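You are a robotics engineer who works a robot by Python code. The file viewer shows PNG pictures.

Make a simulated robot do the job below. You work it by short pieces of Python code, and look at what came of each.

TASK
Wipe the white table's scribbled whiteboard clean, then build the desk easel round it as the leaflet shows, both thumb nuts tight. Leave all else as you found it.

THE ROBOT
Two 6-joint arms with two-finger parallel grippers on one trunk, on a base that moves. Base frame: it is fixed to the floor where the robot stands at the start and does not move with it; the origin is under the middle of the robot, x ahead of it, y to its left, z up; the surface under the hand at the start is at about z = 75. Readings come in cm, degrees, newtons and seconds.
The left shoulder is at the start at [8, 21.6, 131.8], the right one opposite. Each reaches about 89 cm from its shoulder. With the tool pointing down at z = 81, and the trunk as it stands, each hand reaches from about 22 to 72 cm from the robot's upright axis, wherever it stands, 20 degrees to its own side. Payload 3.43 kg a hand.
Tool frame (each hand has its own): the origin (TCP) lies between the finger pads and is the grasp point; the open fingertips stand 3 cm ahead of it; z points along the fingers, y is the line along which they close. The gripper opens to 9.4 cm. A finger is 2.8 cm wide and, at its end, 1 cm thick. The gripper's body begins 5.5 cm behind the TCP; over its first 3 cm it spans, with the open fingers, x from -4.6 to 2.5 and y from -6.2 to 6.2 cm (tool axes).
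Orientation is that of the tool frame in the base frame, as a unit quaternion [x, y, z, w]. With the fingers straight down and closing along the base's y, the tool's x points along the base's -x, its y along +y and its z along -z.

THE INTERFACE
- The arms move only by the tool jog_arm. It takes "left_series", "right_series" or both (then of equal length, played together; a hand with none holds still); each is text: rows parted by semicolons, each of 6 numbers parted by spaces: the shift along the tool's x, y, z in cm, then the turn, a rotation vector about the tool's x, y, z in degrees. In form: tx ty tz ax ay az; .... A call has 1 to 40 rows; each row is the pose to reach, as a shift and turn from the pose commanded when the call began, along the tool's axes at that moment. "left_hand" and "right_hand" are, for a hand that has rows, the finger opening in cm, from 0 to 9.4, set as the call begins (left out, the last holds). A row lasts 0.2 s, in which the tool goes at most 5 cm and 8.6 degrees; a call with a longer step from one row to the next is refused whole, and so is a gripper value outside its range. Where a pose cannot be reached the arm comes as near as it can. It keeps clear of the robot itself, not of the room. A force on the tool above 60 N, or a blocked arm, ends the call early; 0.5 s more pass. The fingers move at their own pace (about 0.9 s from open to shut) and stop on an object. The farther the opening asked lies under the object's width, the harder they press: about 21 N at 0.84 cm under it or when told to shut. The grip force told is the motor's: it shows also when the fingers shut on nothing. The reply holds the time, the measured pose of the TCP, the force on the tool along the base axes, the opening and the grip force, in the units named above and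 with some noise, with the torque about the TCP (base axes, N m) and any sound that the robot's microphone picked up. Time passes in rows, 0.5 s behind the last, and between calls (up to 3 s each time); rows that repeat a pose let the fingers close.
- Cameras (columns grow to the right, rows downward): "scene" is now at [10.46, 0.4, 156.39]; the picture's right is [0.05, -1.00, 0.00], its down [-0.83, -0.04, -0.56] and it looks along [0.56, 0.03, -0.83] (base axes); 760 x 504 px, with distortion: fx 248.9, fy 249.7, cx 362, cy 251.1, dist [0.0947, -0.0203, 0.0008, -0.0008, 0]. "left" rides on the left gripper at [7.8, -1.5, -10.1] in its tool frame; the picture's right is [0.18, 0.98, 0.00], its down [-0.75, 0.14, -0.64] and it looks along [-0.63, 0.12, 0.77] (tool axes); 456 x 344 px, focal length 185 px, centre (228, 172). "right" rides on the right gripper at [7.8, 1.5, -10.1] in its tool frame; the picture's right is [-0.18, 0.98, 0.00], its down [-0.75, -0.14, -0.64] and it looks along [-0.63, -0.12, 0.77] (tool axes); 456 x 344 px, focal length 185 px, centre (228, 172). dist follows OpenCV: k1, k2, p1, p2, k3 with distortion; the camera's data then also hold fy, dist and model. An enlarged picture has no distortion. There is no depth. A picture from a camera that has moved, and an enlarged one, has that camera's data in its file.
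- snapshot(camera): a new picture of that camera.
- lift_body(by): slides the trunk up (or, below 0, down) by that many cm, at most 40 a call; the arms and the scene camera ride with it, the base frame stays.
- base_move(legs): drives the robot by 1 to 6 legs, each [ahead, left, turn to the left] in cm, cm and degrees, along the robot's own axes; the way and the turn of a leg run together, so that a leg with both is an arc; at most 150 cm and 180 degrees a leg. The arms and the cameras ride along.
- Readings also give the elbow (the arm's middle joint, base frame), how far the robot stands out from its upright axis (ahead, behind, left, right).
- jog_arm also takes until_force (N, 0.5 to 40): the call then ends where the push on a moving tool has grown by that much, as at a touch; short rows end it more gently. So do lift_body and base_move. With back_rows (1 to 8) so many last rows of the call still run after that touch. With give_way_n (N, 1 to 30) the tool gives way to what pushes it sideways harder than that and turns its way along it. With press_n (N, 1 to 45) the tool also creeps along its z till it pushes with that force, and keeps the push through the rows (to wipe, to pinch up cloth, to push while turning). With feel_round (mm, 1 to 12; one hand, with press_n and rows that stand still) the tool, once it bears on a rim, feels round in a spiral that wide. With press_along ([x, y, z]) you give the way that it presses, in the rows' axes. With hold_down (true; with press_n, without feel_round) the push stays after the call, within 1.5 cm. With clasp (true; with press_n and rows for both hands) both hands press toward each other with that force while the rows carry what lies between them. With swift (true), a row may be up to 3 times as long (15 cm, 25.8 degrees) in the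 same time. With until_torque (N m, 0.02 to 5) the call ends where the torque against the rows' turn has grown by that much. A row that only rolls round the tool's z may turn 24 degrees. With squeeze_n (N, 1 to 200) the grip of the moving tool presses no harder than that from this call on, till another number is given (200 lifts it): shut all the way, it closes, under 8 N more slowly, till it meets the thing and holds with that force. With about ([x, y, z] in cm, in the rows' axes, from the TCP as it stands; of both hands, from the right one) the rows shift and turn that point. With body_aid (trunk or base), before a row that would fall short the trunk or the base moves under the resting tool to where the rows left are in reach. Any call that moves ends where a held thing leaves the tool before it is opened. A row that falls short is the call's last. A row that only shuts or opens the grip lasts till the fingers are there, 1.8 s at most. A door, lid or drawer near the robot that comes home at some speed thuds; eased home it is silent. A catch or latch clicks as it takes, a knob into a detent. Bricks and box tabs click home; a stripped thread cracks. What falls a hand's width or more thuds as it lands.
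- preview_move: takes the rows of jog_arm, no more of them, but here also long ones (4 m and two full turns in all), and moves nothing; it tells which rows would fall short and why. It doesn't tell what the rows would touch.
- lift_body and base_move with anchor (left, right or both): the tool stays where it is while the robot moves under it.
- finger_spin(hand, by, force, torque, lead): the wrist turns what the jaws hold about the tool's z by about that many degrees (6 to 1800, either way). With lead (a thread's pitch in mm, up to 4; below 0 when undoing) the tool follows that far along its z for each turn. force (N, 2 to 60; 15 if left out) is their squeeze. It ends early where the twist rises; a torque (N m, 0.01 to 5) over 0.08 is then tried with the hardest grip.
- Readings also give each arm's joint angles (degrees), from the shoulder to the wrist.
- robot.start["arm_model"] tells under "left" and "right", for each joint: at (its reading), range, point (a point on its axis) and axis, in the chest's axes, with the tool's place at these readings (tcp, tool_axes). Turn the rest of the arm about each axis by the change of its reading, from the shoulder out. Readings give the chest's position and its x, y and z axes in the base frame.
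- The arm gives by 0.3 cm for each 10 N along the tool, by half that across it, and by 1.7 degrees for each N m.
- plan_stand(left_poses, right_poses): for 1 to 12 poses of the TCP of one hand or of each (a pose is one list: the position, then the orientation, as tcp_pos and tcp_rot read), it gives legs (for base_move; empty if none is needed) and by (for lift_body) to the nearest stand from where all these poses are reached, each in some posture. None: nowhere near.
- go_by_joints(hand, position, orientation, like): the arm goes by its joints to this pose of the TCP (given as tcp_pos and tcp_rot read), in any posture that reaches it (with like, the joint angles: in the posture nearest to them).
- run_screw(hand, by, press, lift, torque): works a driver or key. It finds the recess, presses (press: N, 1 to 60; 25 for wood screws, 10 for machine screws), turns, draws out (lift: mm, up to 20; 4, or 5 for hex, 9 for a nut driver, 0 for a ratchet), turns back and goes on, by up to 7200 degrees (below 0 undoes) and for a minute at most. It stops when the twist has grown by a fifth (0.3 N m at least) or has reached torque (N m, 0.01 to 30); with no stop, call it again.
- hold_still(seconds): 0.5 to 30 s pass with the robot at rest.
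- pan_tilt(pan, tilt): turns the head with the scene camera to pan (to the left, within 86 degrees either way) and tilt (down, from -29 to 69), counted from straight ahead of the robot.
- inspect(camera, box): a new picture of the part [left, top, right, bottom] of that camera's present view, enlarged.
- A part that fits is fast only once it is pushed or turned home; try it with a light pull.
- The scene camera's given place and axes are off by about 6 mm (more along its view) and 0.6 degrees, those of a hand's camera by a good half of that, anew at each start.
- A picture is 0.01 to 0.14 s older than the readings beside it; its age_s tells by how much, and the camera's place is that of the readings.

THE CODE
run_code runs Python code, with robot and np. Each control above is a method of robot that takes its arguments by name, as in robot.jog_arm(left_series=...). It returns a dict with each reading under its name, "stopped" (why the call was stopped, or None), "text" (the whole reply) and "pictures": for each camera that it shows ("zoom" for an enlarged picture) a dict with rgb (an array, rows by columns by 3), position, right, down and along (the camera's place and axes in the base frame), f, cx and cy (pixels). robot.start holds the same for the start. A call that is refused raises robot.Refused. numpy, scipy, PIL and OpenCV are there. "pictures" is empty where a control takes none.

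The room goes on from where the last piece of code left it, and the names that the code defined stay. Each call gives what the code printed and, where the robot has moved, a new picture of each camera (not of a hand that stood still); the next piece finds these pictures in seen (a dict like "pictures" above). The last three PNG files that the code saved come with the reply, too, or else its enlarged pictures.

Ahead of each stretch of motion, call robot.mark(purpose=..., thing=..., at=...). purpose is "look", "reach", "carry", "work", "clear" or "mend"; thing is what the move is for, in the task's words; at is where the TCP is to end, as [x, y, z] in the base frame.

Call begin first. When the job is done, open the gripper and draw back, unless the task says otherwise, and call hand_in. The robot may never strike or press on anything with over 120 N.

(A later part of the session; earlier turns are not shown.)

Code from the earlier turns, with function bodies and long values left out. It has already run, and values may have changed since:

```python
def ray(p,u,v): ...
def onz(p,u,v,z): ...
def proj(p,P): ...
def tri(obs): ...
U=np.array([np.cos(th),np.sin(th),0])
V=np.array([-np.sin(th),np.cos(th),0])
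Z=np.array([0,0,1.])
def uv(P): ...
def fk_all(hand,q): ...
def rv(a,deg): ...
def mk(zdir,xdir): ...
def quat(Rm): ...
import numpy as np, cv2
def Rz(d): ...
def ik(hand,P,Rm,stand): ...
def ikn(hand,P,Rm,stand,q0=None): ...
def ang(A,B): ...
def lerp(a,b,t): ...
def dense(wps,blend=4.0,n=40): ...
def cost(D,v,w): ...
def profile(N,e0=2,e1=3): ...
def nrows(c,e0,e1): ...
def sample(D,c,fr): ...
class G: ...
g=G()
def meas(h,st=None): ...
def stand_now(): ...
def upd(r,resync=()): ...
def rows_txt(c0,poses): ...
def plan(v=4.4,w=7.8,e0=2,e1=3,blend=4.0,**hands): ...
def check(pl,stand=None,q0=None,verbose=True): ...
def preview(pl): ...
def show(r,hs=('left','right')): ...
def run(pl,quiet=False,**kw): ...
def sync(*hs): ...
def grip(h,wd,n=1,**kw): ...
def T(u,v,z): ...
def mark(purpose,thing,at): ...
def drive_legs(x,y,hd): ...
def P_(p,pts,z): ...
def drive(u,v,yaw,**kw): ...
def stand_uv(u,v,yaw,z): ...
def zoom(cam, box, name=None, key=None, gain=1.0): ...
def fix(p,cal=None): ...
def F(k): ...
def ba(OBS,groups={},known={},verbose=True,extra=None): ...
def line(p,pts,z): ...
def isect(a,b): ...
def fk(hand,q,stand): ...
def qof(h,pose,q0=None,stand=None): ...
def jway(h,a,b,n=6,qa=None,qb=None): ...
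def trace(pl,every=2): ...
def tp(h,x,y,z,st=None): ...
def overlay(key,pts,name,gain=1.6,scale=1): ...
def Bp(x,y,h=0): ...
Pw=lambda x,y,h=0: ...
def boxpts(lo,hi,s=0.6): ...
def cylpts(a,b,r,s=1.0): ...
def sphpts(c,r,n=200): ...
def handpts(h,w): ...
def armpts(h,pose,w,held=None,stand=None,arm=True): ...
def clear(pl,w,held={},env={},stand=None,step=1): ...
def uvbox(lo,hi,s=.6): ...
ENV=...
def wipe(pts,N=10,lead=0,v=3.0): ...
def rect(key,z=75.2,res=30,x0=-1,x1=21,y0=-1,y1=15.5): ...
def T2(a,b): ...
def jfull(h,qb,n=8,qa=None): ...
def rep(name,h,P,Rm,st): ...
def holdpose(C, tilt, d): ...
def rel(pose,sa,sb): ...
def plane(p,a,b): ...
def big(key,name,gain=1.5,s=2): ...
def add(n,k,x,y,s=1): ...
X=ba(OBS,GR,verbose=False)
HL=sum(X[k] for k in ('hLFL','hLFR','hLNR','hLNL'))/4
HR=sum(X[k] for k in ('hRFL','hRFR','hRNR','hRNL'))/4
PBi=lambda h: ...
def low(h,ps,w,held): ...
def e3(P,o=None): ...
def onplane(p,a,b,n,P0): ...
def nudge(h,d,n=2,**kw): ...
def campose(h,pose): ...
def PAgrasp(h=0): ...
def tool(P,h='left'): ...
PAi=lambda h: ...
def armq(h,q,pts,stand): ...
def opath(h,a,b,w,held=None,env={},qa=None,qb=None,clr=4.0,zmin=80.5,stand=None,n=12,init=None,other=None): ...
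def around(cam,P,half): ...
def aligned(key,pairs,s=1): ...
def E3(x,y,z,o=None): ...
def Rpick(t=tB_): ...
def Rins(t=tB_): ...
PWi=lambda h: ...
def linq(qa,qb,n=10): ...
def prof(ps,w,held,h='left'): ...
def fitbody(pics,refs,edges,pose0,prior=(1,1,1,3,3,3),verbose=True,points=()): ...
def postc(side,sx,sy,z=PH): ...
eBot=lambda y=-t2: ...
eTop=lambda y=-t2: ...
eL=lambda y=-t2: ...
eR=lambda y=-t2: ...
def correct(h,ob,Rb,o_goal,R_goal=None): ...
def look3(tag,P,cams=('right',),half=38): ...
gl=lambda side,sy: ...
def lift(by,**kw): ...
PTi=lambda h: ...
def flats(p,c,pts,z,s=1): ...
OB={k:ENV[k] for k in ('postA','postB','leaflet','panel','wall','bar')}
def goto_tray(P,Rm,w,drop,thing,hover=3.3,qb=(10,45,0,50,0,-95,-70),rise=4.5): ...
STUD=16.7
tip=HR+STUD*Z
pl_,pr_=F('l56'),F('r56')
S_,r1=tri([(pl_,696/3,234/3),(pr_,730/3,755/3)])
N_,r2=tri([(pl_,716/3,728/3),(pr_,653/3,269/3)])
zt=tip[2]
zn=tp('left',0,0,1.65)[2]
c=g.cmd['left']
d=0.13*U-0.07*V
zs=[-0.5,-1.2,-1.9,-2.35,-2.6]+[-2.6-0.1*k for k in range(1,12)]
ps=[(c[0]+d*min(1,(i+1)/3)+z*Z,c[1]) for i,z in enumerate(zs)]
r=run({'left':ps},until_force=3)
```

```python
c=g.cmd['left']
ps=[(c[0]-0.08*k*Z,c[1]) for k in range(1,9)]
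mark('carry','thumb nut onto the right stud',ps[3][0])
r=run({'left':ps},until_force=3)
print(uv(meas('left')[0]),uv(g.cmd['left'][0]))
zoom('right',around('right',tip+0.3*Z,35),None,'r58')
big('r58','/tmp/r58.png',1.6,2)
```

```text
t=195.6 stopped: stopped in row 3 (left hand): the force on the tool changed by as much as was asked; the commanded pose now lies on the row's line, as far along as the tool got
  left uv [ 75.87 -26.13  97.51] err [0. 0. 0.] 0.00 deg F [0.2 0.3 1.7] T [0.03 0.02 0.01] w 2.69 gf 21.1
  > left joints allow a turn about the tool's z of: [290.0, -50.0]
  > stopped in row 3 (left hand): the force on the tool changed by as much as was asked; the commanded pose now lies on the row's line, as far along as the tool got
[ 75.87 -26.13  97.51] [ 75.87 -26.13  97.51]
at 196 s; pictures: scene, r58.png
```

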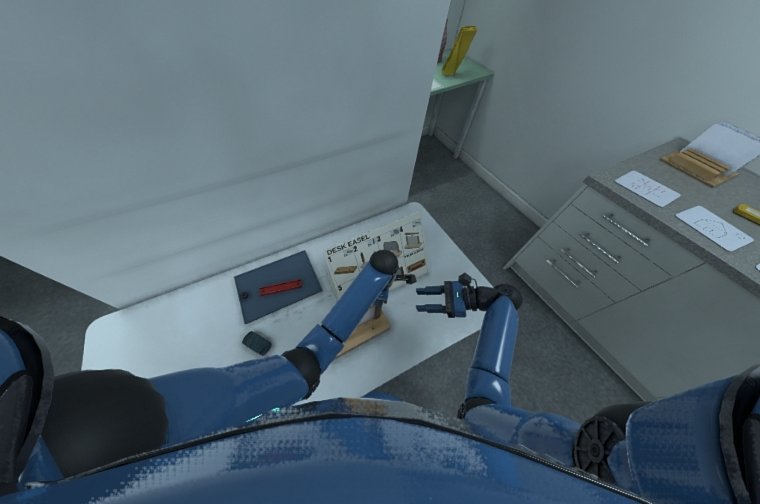

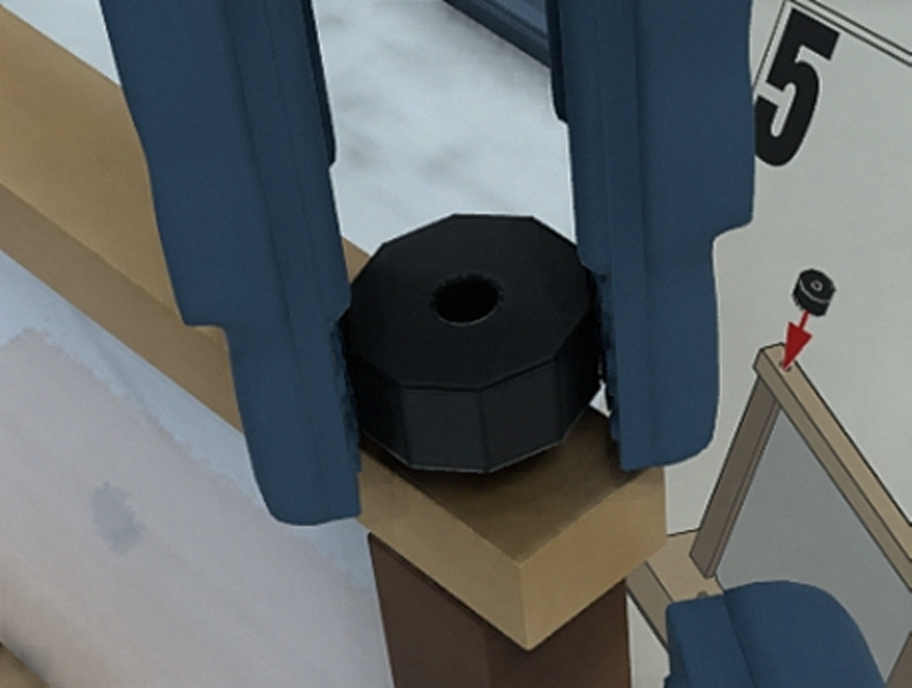

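```python
c=g.cmd['left']
mark('work','thumb nut on the right stud',c[0])
rows='; '.join(f'0 0 0 0 0 {a}' for a in [8,24]+[24+22*k for k in range(1,11)]+[258,264])
r=upd(robot.jog_arm(left_series=rows,press_n=4,until_torque=0.25),('left',)); show(r,('left',))
print(r['left_joint angles'])
zoom('right',around('right',tip+0.3*Z,35),None,'r59')
big('r59','/tmp/r59.png',1.6,2)
```

```text
t=199.2 stopped: None
  left uv [ 75.81 -26.28  97.43] err [0. 0. 0.] 0.00 deg F [0.1 1.4 5. ] T [0.03 0.03 0.06] w 2.69 gf 20.6
  > left joints allow a turn about the tool's z of: [20.0, -310.0]
[-34.3, 14.6, 0.0, 85.7, -0.2, -100.7, -145.7]
at 199 s; pictures: scene, left, r59.png
```

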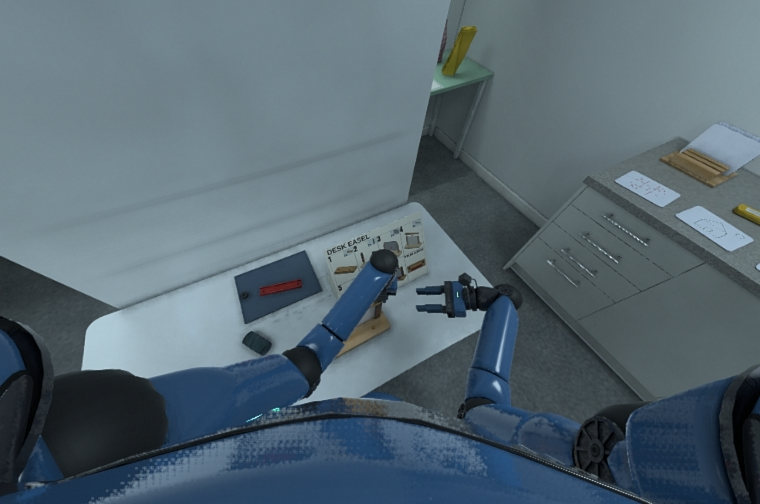

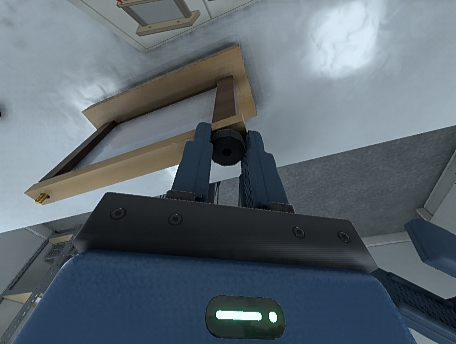

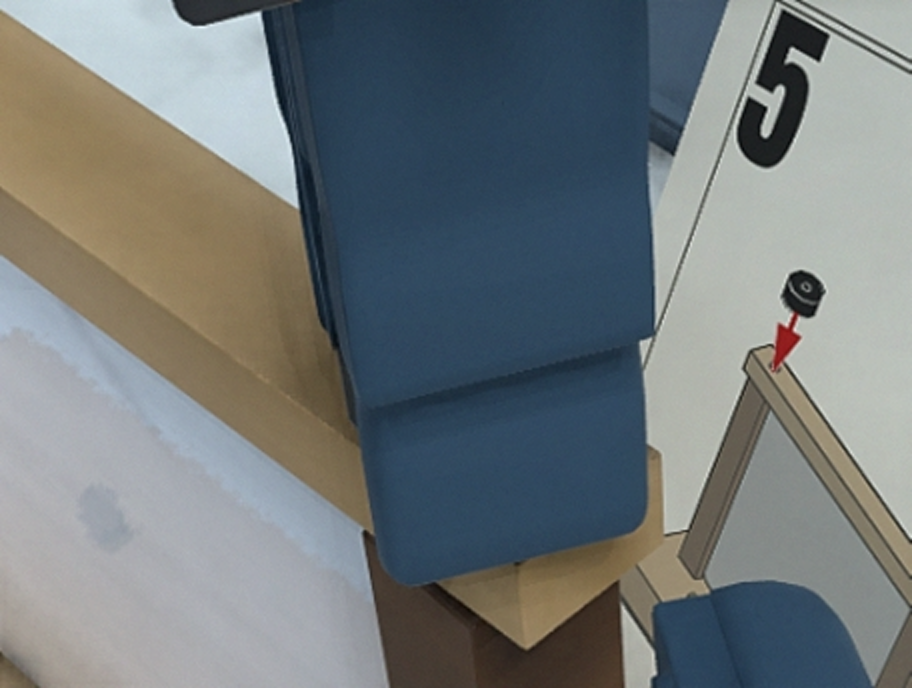

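```python
mark('work','thumb nut on the right stud',g.cmd['left'][0]-0.3*Z)
r=upd(robot.finger_spin(hand='left',by=1800,lead=1.0,force=15),('left',)); show(r,('left',))
print(r['text'][-900:]); print(r['left_joint angles'])
zoom('right',around('right',tip-2*Z,70),None,'r60'); big('r60','/tmp/r60.png',1.5,2)
zoom('left',around('left',tp('left',0,0,2.5),50),None,'l60'); big('l60','/tmp/l60.png',1.8,2)
```

```text
t=265.3 stopped: None
  left uv [ 75.89 -26.2   97.29] err [0. 0. 0.] 0.00 deg F [ 0.3 -0.8  1.1] T [ 0.   -0.01  0.01] w 4.25 gf 0.1
  > fingers rolled: 1080.0
  > strokes: 7
.004, -0.004]
left_ft_force: [0.3, -0.8, 1.1]
left_mean force: [-0.21, -0.06, 0.23]
left_torque: [0.0, -0.01, 0.01]
left_width: 4.25
left_grip_force: 0.1
left_joint angles: [-34.0, 14.6, 0.0, 85.4, 0.1, -100.5, -146.1]
left_elbow: [61.32, -10.28, 116.14]
right_tcp_pos: [57.73, -49.65, 102.89]
right_tcp_rot: [0.766, 0.312, 0.52, -0.213]
right_ft_force: [-0.4, 0.6, -0.4]
right_mean force: [-0.11, -0.01, 0.01]
right_torque: [-0.01, -0.01, 0.04]
right_width: 4.45
right_grip_force: 0.1
right_joint angles: [24.9, 0.4, 0.0, 90.0, 67.1, -109.2, 82.6]
right_elbow: [31.03, -34.22, 113.89]
trunk travel left (down, up): [-83.2, 0.8]
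robot x, y, heading: [38.21, -8.83, -41.1]
stands out: [55.4, 37.1, 37.7, 42.1]
chest position: [37.67, -8.72, 150.06]
chest axes: [[0.7523, -0.6588, -0.0002], [0.6588, 0.7523, 0.0001], [0.0001, -0.0002, 1.0]]
head pan, tilt: [3.0, 55.9]
fingers rolled: 1080.0
strokes: 7
[-34.0, 14.6, 0.0, 85.4, 0.1, -100.5, -146.1]
at 265 s; pictures: scene, left, r60.png, l60.png
```

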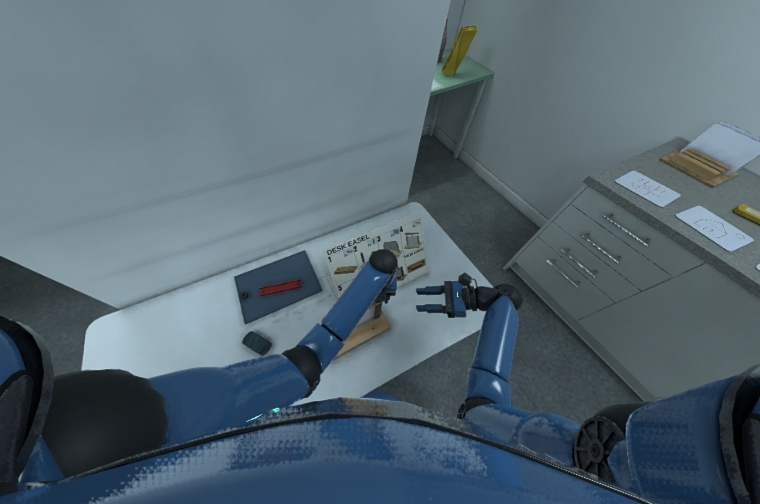

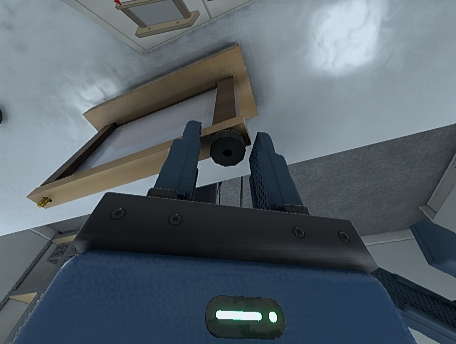

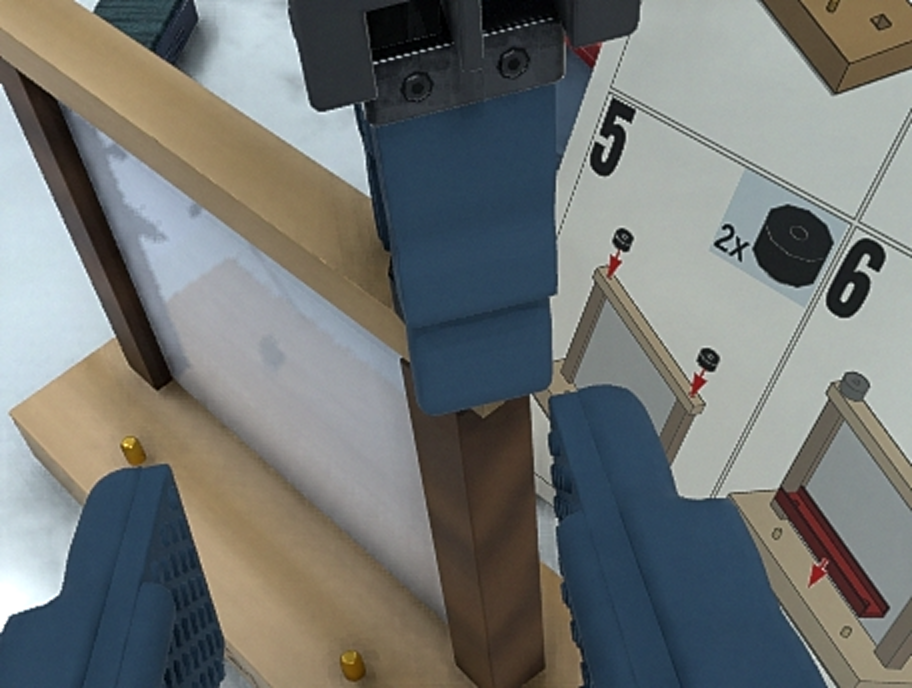

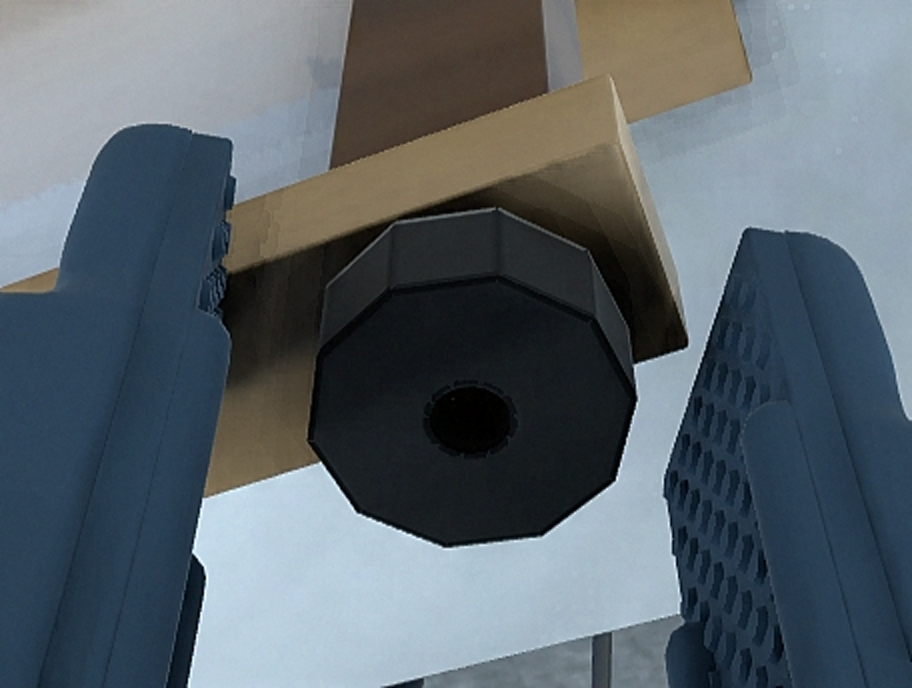

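```python
print([k for k in r if k not in ('text','pictures')])
print(r['text'][:300])
def nutfit(key,pairs,s=2,D=2.8):
    p=F(key); 
    z0=tp('left',0,0,1.8)[2]
    ds=[np.linalg.norm(onz(p,a[0]/s,a[1]/s,z0)-onz(p,b[0]/s,b[1]/s,z0)) for a,b in pairs]
    hz=p['position'][2]-z0; z=p['position'][2]-hz*D/np.mean(ds)
    c=np.mean([onz(p,a[0]/s,a[1]/s,z) for ab in pairs for a in ab],0)
    print(key,np.round(ds,3),'cam z',round(p['position'][2],2),'below cam',round(p['position'][2]-z,2),uv(c)); return c
nutfit('l56',[((566,468),(853,962)),((778,445),(665,980)),((965,530),(492,908))],3)
nutfit('l57',[((406,275),(551,522)),((513,263),(456,533)),((607,305),(368,497))],2)
nutfit('l60',[((392,290),(542,535)),((498,277),(447,547)),((594,318),(358,512))],2)
for k,a in (('l57',[(502,14),(291,110)]),('l60',[(613,141),(688,347)])):
    p=F(k); print(k,[e3(onz(p,x/2,y/2,HR[2]+15.65),HR).round(2) for x,y in a])
```

```text
['stopped', 'time', 'left_tcp_pos', 'left_tcp_rot', 'left_ft_force', 'left_mean force', 'left_torque', 'left_width', 'left_grip_force', 'left_joint angles', 'left_elbow', 'right_tcp_pos', 'right_tcp_rot', 'right_ft_force', 'right_mean force', 'right_torque', 'right_width', 'right_grip_force', 'right_joint angles', 'right_elbow', 'trunk travel left (down, up)', 'robot x, y, heading', 'stands out', 'chest position', 'chest axes', 'head pan, tilt', 'fingers rolled', 'strokes']
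time: 265.3
left_tcp_pos: [69.14, -40.8, 97.29]
left_tcp_rot: [0.936, -0.353, -0.004, -0.004]
left_ft_force: [0.3, -0.8, 1.1]
left_mean force: [-0.21, -0.06, 0.23]
left_torque: [0.0, -0.01, 0.01]
left_width: 4.25
left_grip_force: 0.1
left_joint angles: [-34.0, 14.6, 0.0, 85.4, 0.1, -100.5, -146.1]
l
l56 [3.8  3.77 3.8 ] cam z 111.51 below cam 11.84 [ 75.67 -25.87  99.67]
l57 [2.86 2.86 2.9 ] cam z 107.7 below cam 11.9 [ 75.74 -25.9   95.8 ]
l60 [2.83 2.83 2.85] cam z 107.44 below cam 11.79 [ 75.64 -26.25  95.65]
l57 [array([ 2.08, -1.26, 15.65]), array([ 2.1 ,  0.75, 15.65])]
l60 [array([ 1.83,  1.1 , 15.65]), array([ 1.88, -1.12, 15.65])]
at 265 s; pictures: none, as the robot has not moved
```

```python
mark('work','thumb nut on the right stud',g.cmd['left'][0]-0.1*Z)
r=upd(robot.finger_spin(hand='left',by=900,lead=1.0,force=15),('left',)); show(r,('left',))
print({k:r[k] for k in r if k in ('stopped','fingers rolled','strokes','left_joint angles')}); print(r['text'][-200:])
zoom('right',around('right',tip-0*Z,40),None,'r61'); big('r61','/tmp/r61.png',1.5,2)
zoom('left',around('left',tp('left',0,0,2.5),50),None,'l61'); big('l61','/tmp/l61.png',1.8,2)
```

```text
t=301.4 stopped: it turns too hard, or the strokes slip, at about 0.31 N m
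  left uv [ 76.1  -26.32  97.29] err [0. 0. 0.] 0.00 deg F [ 0.6  0.3 -0.2] T [-0.05  0.04  0.01] w 6.38 gf 0.1
  > fingers rolled: 201.0
  > strokes: 4
  > stopped: it turns too hard, or the strokes slip, at about 0.31 N m
{'stopped': 'it turns too hard, or the strokes slip, at about 0.31 N m', 'left_joint angles': [-34.3, 14.7, 0.0, 85.2, -0.2, -100.0, 14.0], 'fingers rolled': 201.0, 'strokes': 4}
23, -0.6588, -0.0002], [0.6588, 0.7523, 0.0001], [0.0001, -0.0002, 1.0]]
head pan, tilt: [3.0, 55.9]
fingers rolled: 201.0
strokes: 4
stopped: it turns too hard, or the strokes slip, at about 0.31 N m
at 301 s; pictures: scene, left, r61.png, l61.png
```

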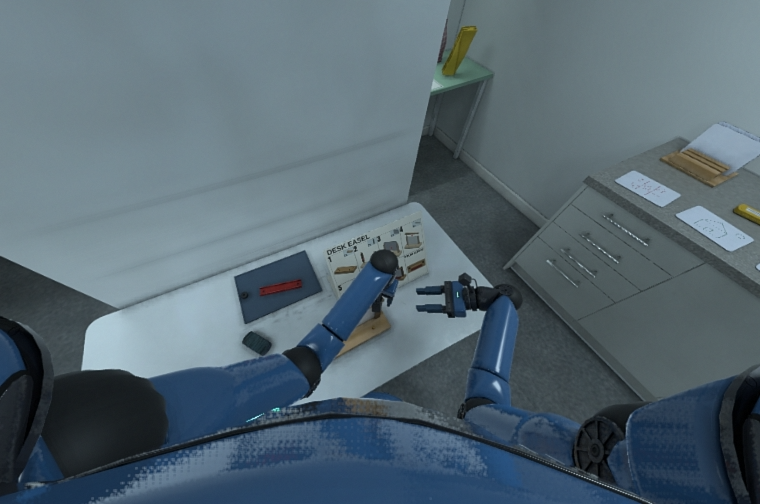

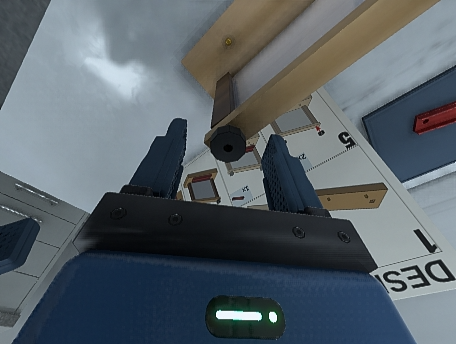

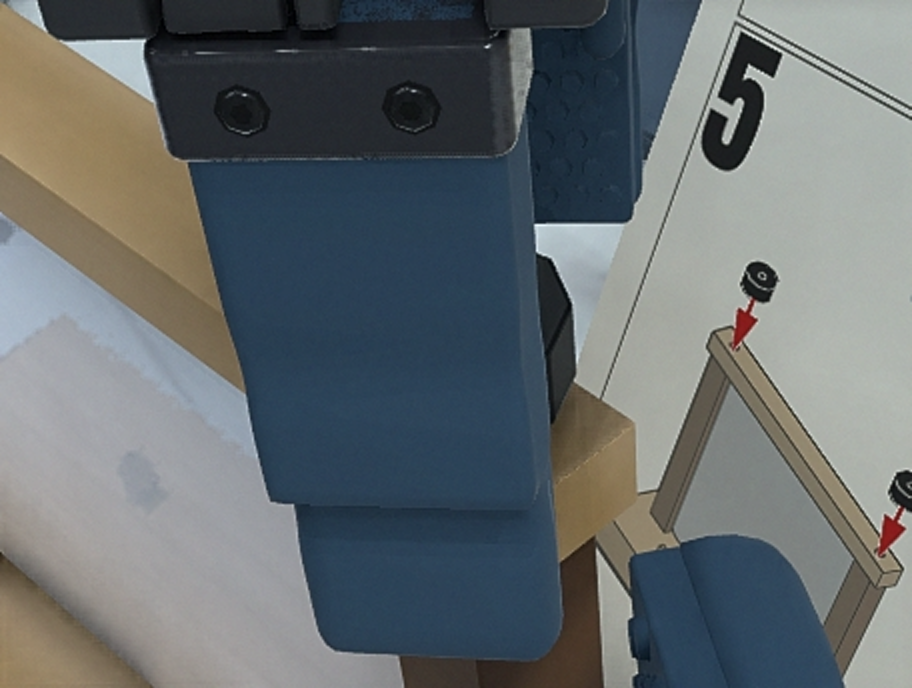

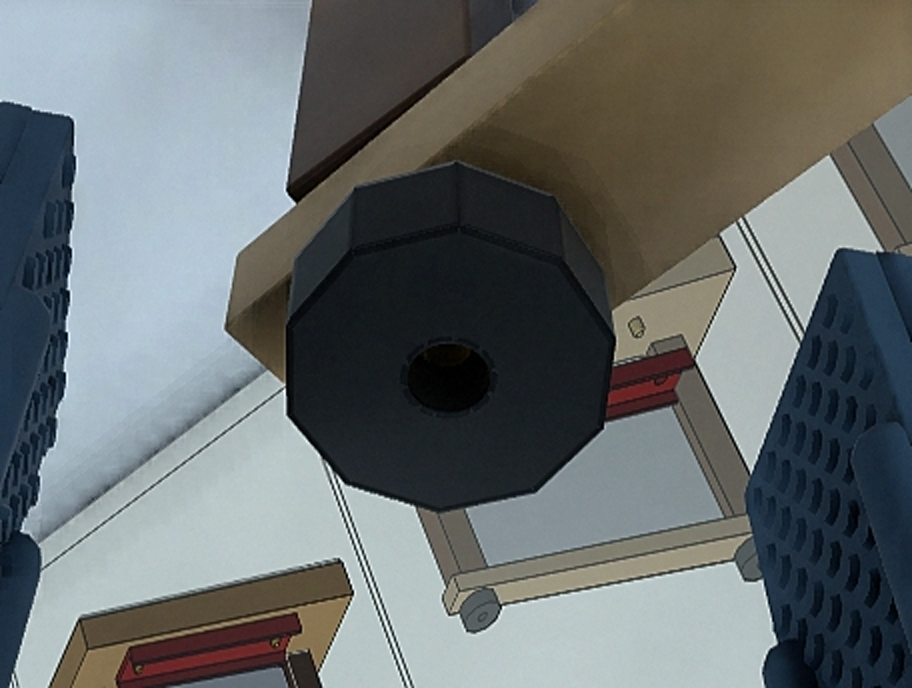

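```python
nutfit('l61',[((354,257),(538,492)),((460,228),(440,511)),((560,256),(345,486))],2)
zoom('right',around('right',tip-2*Z,70),None,'r62'); big('r62','/tmp/r62.png',1.5,2)
zoom('left',[150,0,456,231],None,'l62'); big('l62','/tmp/l62.png',1.5,2)
for k in ('r60','r62'):
    p=F(k); print(k,[ (proj(p,E3(x,-3.61,1.0))*2).round() for x in (3.45,17.33)])
p=F('l62'); print([ (proj(p,E3(x,-3.61,1.0))*2).round() for x in (3.45,17.33)])
```

```text
l61 [2.81 2.81 2.9 ] cam z 107.55 below cam 11.89 [ 75.95 -26.23  95.66]
r60 [array([127., 438.]), array([346., 652.])]
r62 [array([127., 438.]), array([346., 652.])]
[array([ 572., -219.]), array([237., 125.])]
at 301 s; pictures: r62.png, l62.png
```

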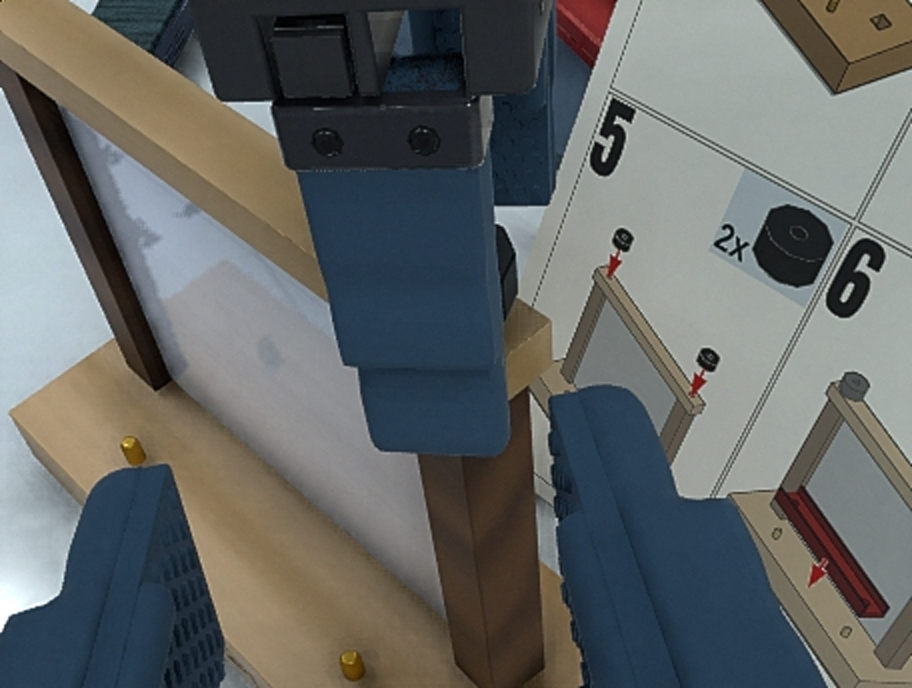

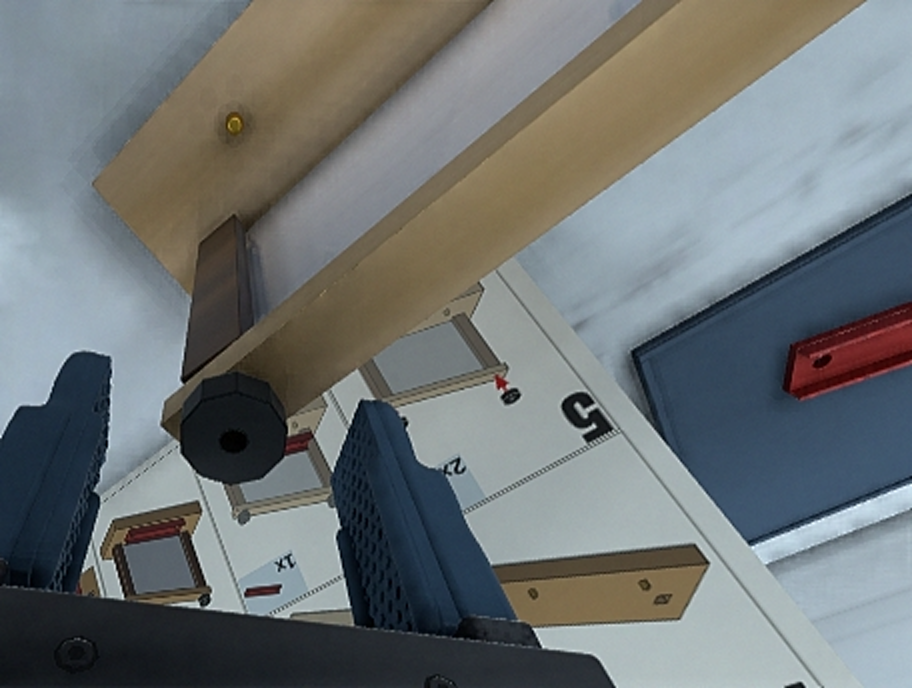

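```python
p=F('l61'); Pm,Rm=meas('left')
vs=[(288,325),(354,257),(460,228),(560,256),(614,338),(606,422),(538,492),(440,511),(345,486),(288,413)]
Q=np.array([tool(onz(p,a/2,b/2,95.66)) for a,b in vs]); c0=Q.mean(0); print('centre in tool',c0)
an=np.degrees(np.arctan2(Q[:,1]-c0[1],Q[:,0]-c0[0])); print(an.round(1)); print('vertex phase',np.degrees(np.angle(np.exp(1j*np.radians(an)*10).mean()))/10)
# the gripped reference
p=F('l57'); print(F('l57').keys())
vs=[(406,275),(551,522),(513,263),(456,533),(607,305),(368,497)]
def in_tool_cam(p,vs,s,depth):
    # camera frame fixed to the tool
    Rc=np.array([p['right'],p['down'],p['along']]).T
    return Rc
pc=F('l61'); Rt=Rm.T@np.array([pc['right'],pc['down'],pc['along']]).T; Pt=Rm.T@(pc['position']-Pm)
def tray_(p,a,b,z):
    d=Rt@np.array([(a-p['cx'])/p['f'],(b-p['cy'])/p['f'],1]); return Pt+d*(z-Pt[2])/d[2]
Q=np.array([tray_(p,a/2,b/2,Pt[2]+11.87) for a,b in vs]); c1=Q.mean(0); print('gripped centre',c1)
an=np.degrees(np.arctan2(Q[:,1]-c1[1],Q[:,0]-c1[0])); print('vertex phase',np.degrees(np.angle(np.exp(1j*np.radians(an)*10).mean()))/10)
```

```text
centre in tool [ 0.18 -0.08  1.63]
[ -79.4  -44.3   -7.    27.4   64.    98.3  136.2  172.8 -151.3 -114.9]
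vertex phase -7.808358978418134
dict_keys(['position', 'right', 'down', 'along', 'f', 'cx', 'cy', 'age_s', 'rgb', 'cam'])
gripped centre [-0.19 -0.11  1.61]
vertex phase -0.31100438001531927
at 301 s; pictures: none, as the robot has not moved
```

```python
c=g.cmd['left']; R1=c[1]@Rz(-7.5) ; P1=c[0]+c[1]@np.array([0.25,0,0])
R1=mk(-Z,R1[:,0])
mark('reach','thumb nut on the right stud',P1)
r=run({'left':[(P1,R1)]*4},left_hand=0)
mark('work','thumb nut on the right stud',P1)
rows='; '.join(f'0 0 0 0 0 {2.0*k}' for k in range(1,13))
r=upd(robot.jog_arm(left_series=rows,until_torque=0.45),('left',)); show(r,('left',)); print(r['left_joint angles'])
zoom('right',around('right',tip-2*Z,70),None,'r63'); big('r63','/tmp/r63.png',1.5,2)
zoom('left',around('left',tp('left',0,0,2.5),50),None,'l63'); big('l63','/tmp/l63.png',1.8,2)
```

```text
t=302.7 stopped: None
  left uv [ 75.84 -26.17  97.2 ] err [-0.11 -0.02 -0.09] 0.28 deg F [0.4 0.6 0.5] T [0.04 0.05 0.04] w 2.7 gf 21.7
  > left joints allow a turn about the tool's z of: [190.0, -150.0]
t=306.1 stopped: None
  left uv [ 75.89 -26.09  97.26] err [0. 0. 0.] 0.00 deg F [ 0.1 -0.7  0.4] T [ 0.   -0.01  0.35] w 2.59 gf 20.9
  > left joints allow a turn about the tool's z of: [170.0, -170.0]
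[-34.3, 14.1, 0.0, 86.1, -0.1, -100.1, -1.7]
at 306 s; pictures: scene, left, r63.png, l63.png
```

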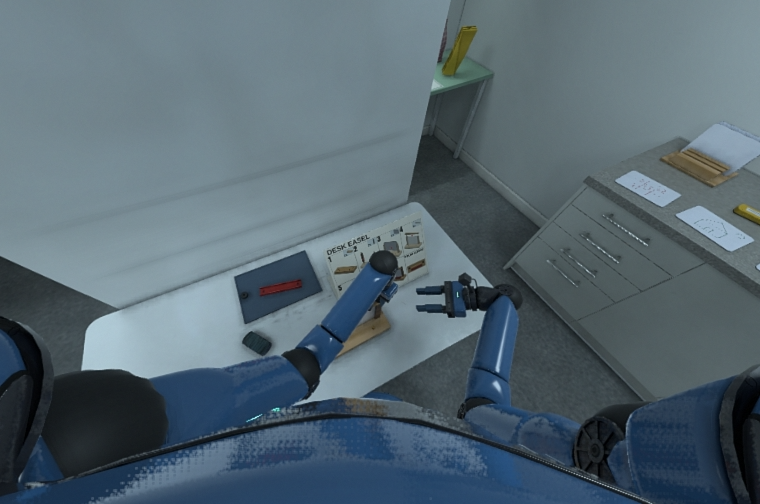

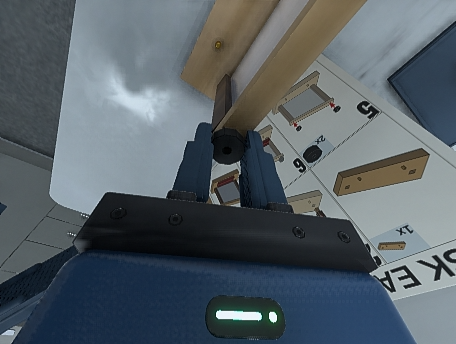

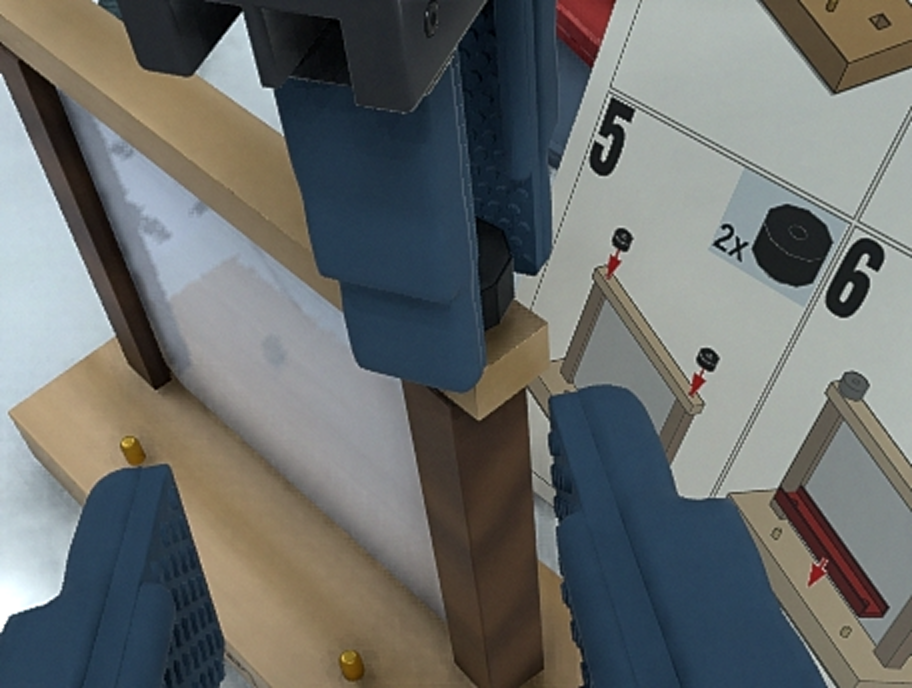

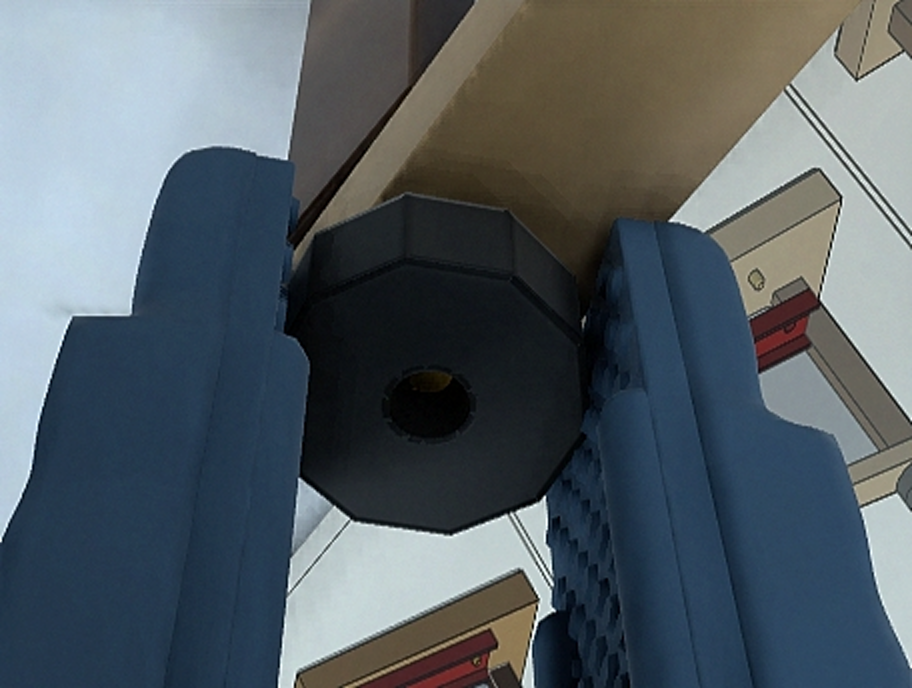

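```python
print(uv(X['nut1']), {k:uv(X[k]).round(2) for k in X if k.startswith('led')})
Rn=mk(-Z,Rz(11)@V); Pn=T(108.88,18.01,78.92)
print(list(OB), list(ENV))
nutR=np.array([HR+15.65*Z+np.array([1.4*np.cos(a),1.4*np.sin(a),z]) for a in np.linspace(0,2*np.pi,12,endpoint=False) for z in (0.3,1.6)])
ENV['nutR']=nutR; OB['nutR']=nutR
pl=goto_tray(Pn,Rn,4.0,21,'nut',hover=3.3,qb=(10,45,0,50,0,-95,-70),rise=4.0)
```

```text
[108.88  18.01  77.17] {'ledL': array([107.27,  10.69,  76.22]), 'ledR': array([104.06,  -2.94,  76.22])}
['postA', 'postB', 'leaflet', 'panel', 'wall', 'bar'] ['base', 'leaflet', 'wall', 'tray', 'postB', 'nut1', 'eraser', 'postA', 'table', 'panel', 'bar']
opath cost 137 [  5. -13.  21.   1.  -6.  -4.  -1.  -1.   3.  -0.  -1.   1.]
left 18 rows; margin 4.0 at row 7; jump 6.3; elbow z min 114.7; end q [  34.   29.    0.   73.    0. -103.  -84.]
left (76,-26,99) (79,-23,102) (84,-17,103) (88,-11,104) (93,-5,104) (97,1,103) (102,7,102) (106,13,103) (108,17,103)
clearance {'hands': (3.62, 0), 'left z': (95.52, 0), 'left leaflet': (6.7, 6), 'left wall': (9.68, 17), 'left postA': (1.55, 0), 'left panel': (3.38, 0), 'left bar': (1.62, 0), 'left nutR': (0.48, 0)}
every row is in reach
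clearance {'left z': (93.29, 0), 'left wall': (9.68, 0)}
clearance {'left z': (86.36, 0), 'left wall': (9.68, 0)}
clearance {'left z': (79.22, 0), 'left wall': (9.68, 0)}
clearance {'left z': (75.92, 0), 'left wall': (9.68, 0)}
grasp [(array([ 34.,  29.,   0.,  68.,  -0., -97., -84.]), 18, 'elb', array([77., 15., 99.]))]
at 306 s; pictures: scene
```

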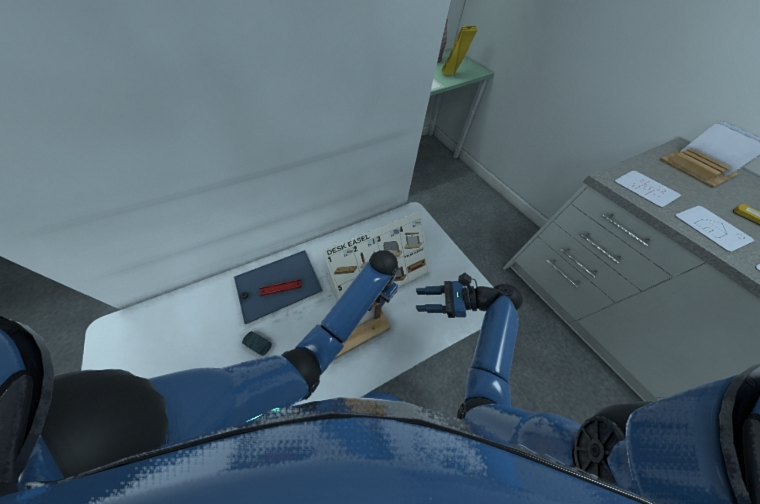

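```python
c=g.cmd['left']
mark('reach','second thumb nut',Pn+3.3*Z)
r=run({'left':[c]*2+pl['left']},left_hand=4.0)
if r['stopped']: raise RuntimeError
lift(-21)
zoom('left',around('left',X['nut1'],60),None,'l64'); big('l64','/tmp/l64.png',1.8,2)
p=F('l64'); print(proj(p,X['nut1'])*2)
```

```text
t=310.8 stopped: None
  left uv [109.4   17.45 103.06] err [ 0.4  -0.65 -0.16] 0.54 deg F [ 0.7 -0.7  0. ] T [-0.02  0.02  0.02] w 4.0 gf 0.0
  > left joints allow a turn about the tool's z of: [80.0, -250.0]
t=313.9 stopped: None
  left uv [109.42  17.55  82.1 ] err [0. 0. 0.] 0.00 deg F [-0.6 -0.5  0.6] T [-0.01  0.02 -0.01] w 4.0 gf 0.1
  right uv [ 66.41 -37.07  81.9 ] err [0. 0. 0.] 0.00 deg F [ 1.1  0.3 -0.9] T [-0.02 -0.04  0.  ] w 4.45 gf 0.1
(37.72, -8.74, np.float64(-41.209102196609756), 129.22)
[458.75 345.51]
at 314 s; pictures: scene, right, left, l64.png
```

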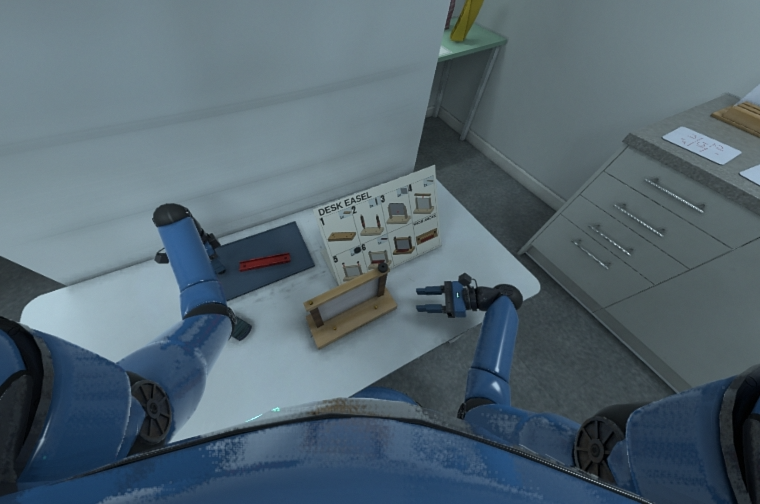

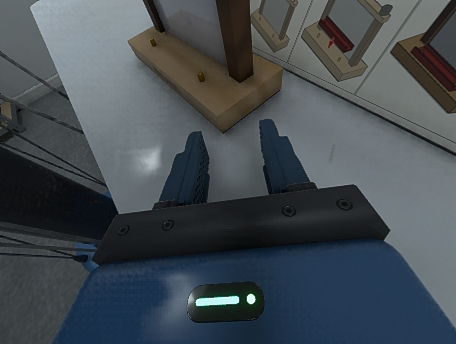

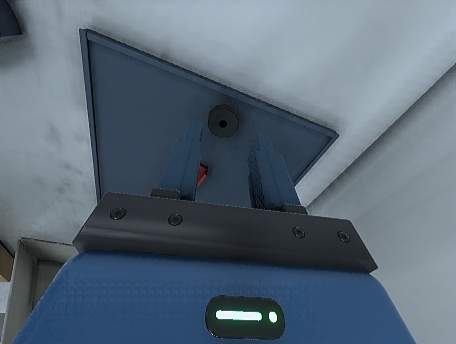

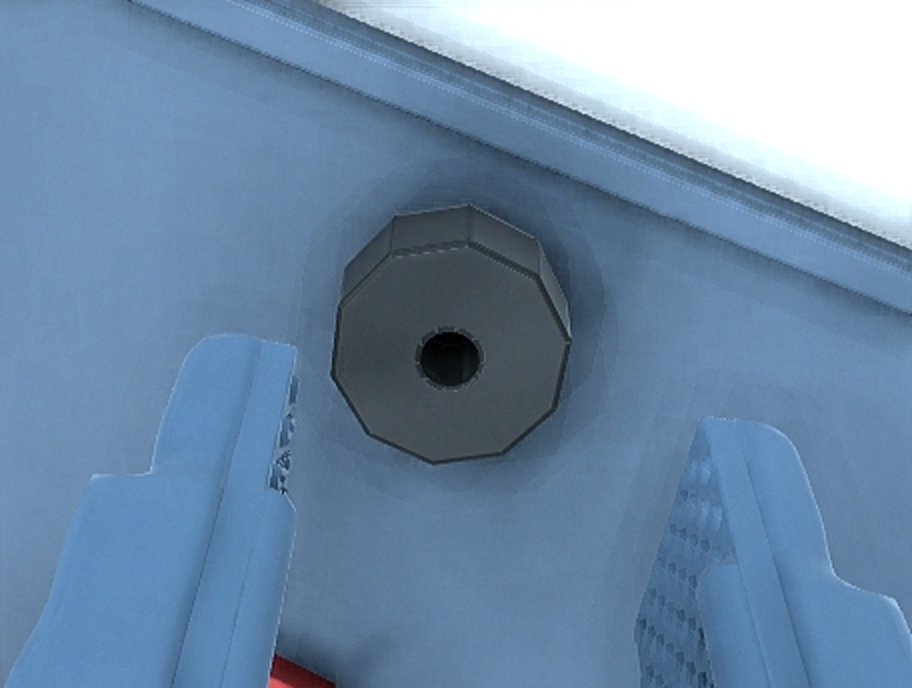

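```python
def nut_tool(key,vs,s=2,D=2.8):
    p=F(key); Q=np.array([tray_(p,a/s,b/s,Pt[2]+12) for a,b in vs]); n=len(vs)//2
    dd=np.mean([np.linalg.norm(Q[i]-Q[i+n]) for i in range(n)]); z=Pt[2]+12*D/dd
    Q=np.array([tray_(p,a/s,b/s,z) for a,b in vs]); c0=Q.mean(0)
    an=np.arctan2(Q[:,1]-c0[1],Q[:,0]-c0[0]); ph=np.degrees(np.angle(np.exp(1j*an*10).mean()))/10
    print(key,'centre',c0,'phase',round(ph,1)); return c0,ph
ref,ph0=nut_tool('l57',[(406,275),(513,263),(607,305),(551,522),(456,533),(368,497)])
c2,ph=nut_tool('l64',[(340,308),(392,254),(469,244),(539,278),(571,343),(557,408),(503,454),(433,464),(368,435),(332,375)])
Pm,Rm=meas('left'); print('expected z in tool',Pm[2]-77.17, 'nut', uv(Pm+Rm@c2))
p=F('l64'); print(tray_(p,450/2,359/2,Pm[2]-77.17))
```

```text
l57 centre [-0.25 -0.1   1.7 ] phase -0.3
l64 centre [ 0.45 -0.58  5.  ] phase -1.0
expected z in tool 4.929999999999993 nut [108.75  17.88  77.1 ]
[ 0.49 -0.59  4.93]
at 314 s; pictures: none, as the robot has not moved
```

```python
Pm,Rm=meas('left')
Pg=Pm+Rm@np.array([0.62,-0.48,0]); Pg[2]=78.88
Rg=mk(-Z,(Rm@Rz(-0.7))[:,0])
ps=[(Pm+(Pg-Pm)*np.array([a,a,b]),Rg) for a,b in ((0.6,0.15),(1,0.45),(1,0.8),(1,0.95),(1,1))]
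mark('reach','second thumb nut',Pg)
r=run({'left':ps})
if r['stopped']: raise RuntimeError
r=grip('left',0,2)
zoom('left',around('left',tp('left',0,0,2.5),50),None,'l65'); big('l65','/tmp/l65.png',1.8,2)
tipL=HL+STUD*Z
sn=stand_now(); hi=sn[:3]+(150.2,)
for a in (0,45,90,135,180,225,270,315):
    rep(str(a),'left',tipL+2.3*Z,mk(-Z,Rz(a)@U),hi)
```

```text
t=315.4 stopped: None
  left uv [108.92  18.02  78.71] err [ 0.07 -0.07 -0.17] 0.37 deg F [-0.4 -0.1 -0.2] T [-0.03  0.03  0.  ] w 4.0 gf 0.1
  > left joints allow a turn about the tool's z of: [80.0, -250.0]
t=316.7 stopped: None
  left uv [108.95  18.01  78.69] err [ 0.09 -0.08 -0.19] 0.37 deg F [1.2 0.4 0.2] T [-0.01 -0.02 -0.03] w 2.72 gf 21.2
  > left joints allow a turn about the tool's z of: [80.0, -250.0]
0 [(array([ -15.,  -13.,    0.,  117.,   -0., -103., -135.]), 12, 'elb', array([ 53.,  17., 114.]))]
45 [(array([ -15.,  -13.,    0.,  117.,   -0., -103.,  -90.]), 12, 'elb', array([ 53.,  17., 114.]))]
90 [(array([ -15.,  -13.,    0.,  117.,   -0., -103.,  -45.]), 12, 'elb', array([ 53.,  17., 114.]))]
135 [(array([ -15.,  -13.,    0.,  117.,   -0., -103.,   -0.]), 12, 'elb', array([ 53.,  17., 114.]))]
180 [(array([ -15.,  -13.,    0.,  117.,   -0., -103.,   45.]), 12, 'elb', array([ 53.,  17., 114.]))]
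225 [(array([ -15.,  -13.,    0.,  117.,   -0., -103.,   90.]), 12, 'elb', array([ 53.,  17., 114.]))]
270 [(array([ -15.,  -13.,    0.,  117.,   -0., -103.,  135.]), 12, 'elb', array([ 53.,  17., 114.]))]
315 [(array([ -15.,  -13.,    0.,  117.,   -0., -103.,  180.]), -8, 'elb', array([ 53.,  17., 114.]))]
at 317 s; pictures: scene, left, l65.png
```

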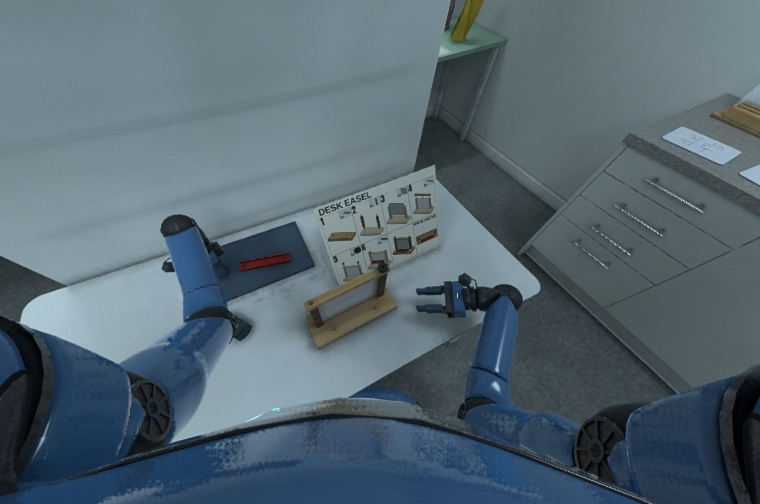

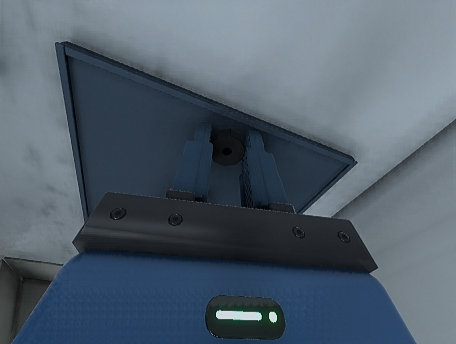

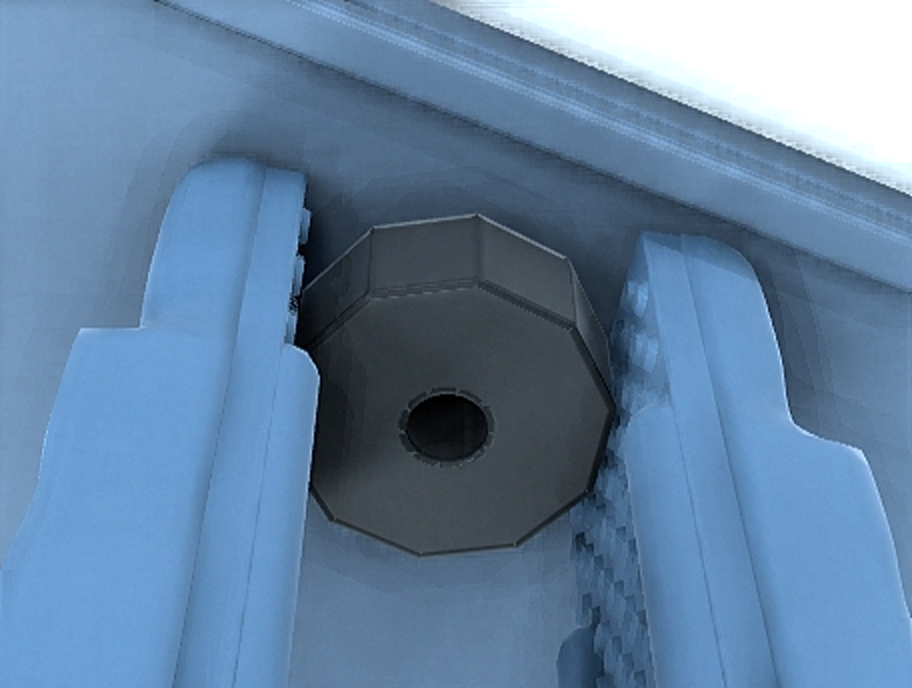

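```python
c3,ph=nut_tool('l65',[(370,297),(477,286),(574,327),(517,545),(420,555),(331,519)])
del ENV['nut1']
nutH=np.array([[1.4*np.cos(a),1.4*np.sin(a),z] for a in np.linspace(0,2*np.pi,12,endpoint=False) for z in (1.55,3.15)])
sn=stand_now(); hi=sn[:3]+(sn[3]+21,)
c=g.cmd['left']; a0=(c[0]+21*Z,c[1])
Rs=mk(-Z,Rz(200)@U); Ph=tipL+6.0*Z+0.10*U-0.02*V
rep('hover','left',Ph,Rs,hi)
zoom('scene',around('scene',tipL-5*Z,45),None,'s66'); big('s66','/tmp/s66.png',1.5,2)
print(proj(F('s66'),tipL)*2,proj(F('s66'),HR+17.2*Z)*2,[ (proj(F('s66'),E3(x,-3.61,1.0))*2).round() for x in (3.45,17.33)])
```

```text
l65 centre [-0.2  -0.1   1.71] phase -0.2
hover [(array([ -15.,  -12.,    0.,  122.,   -0., -110.,   65.]), 5, 'elb', array([ 53.,  17., 114.]))]
[705.52 376.24] [1938.   -206.61] [array([1119.,  817.]), array([1812.,  468.])]
at 317 s; pictures: s66.png
```

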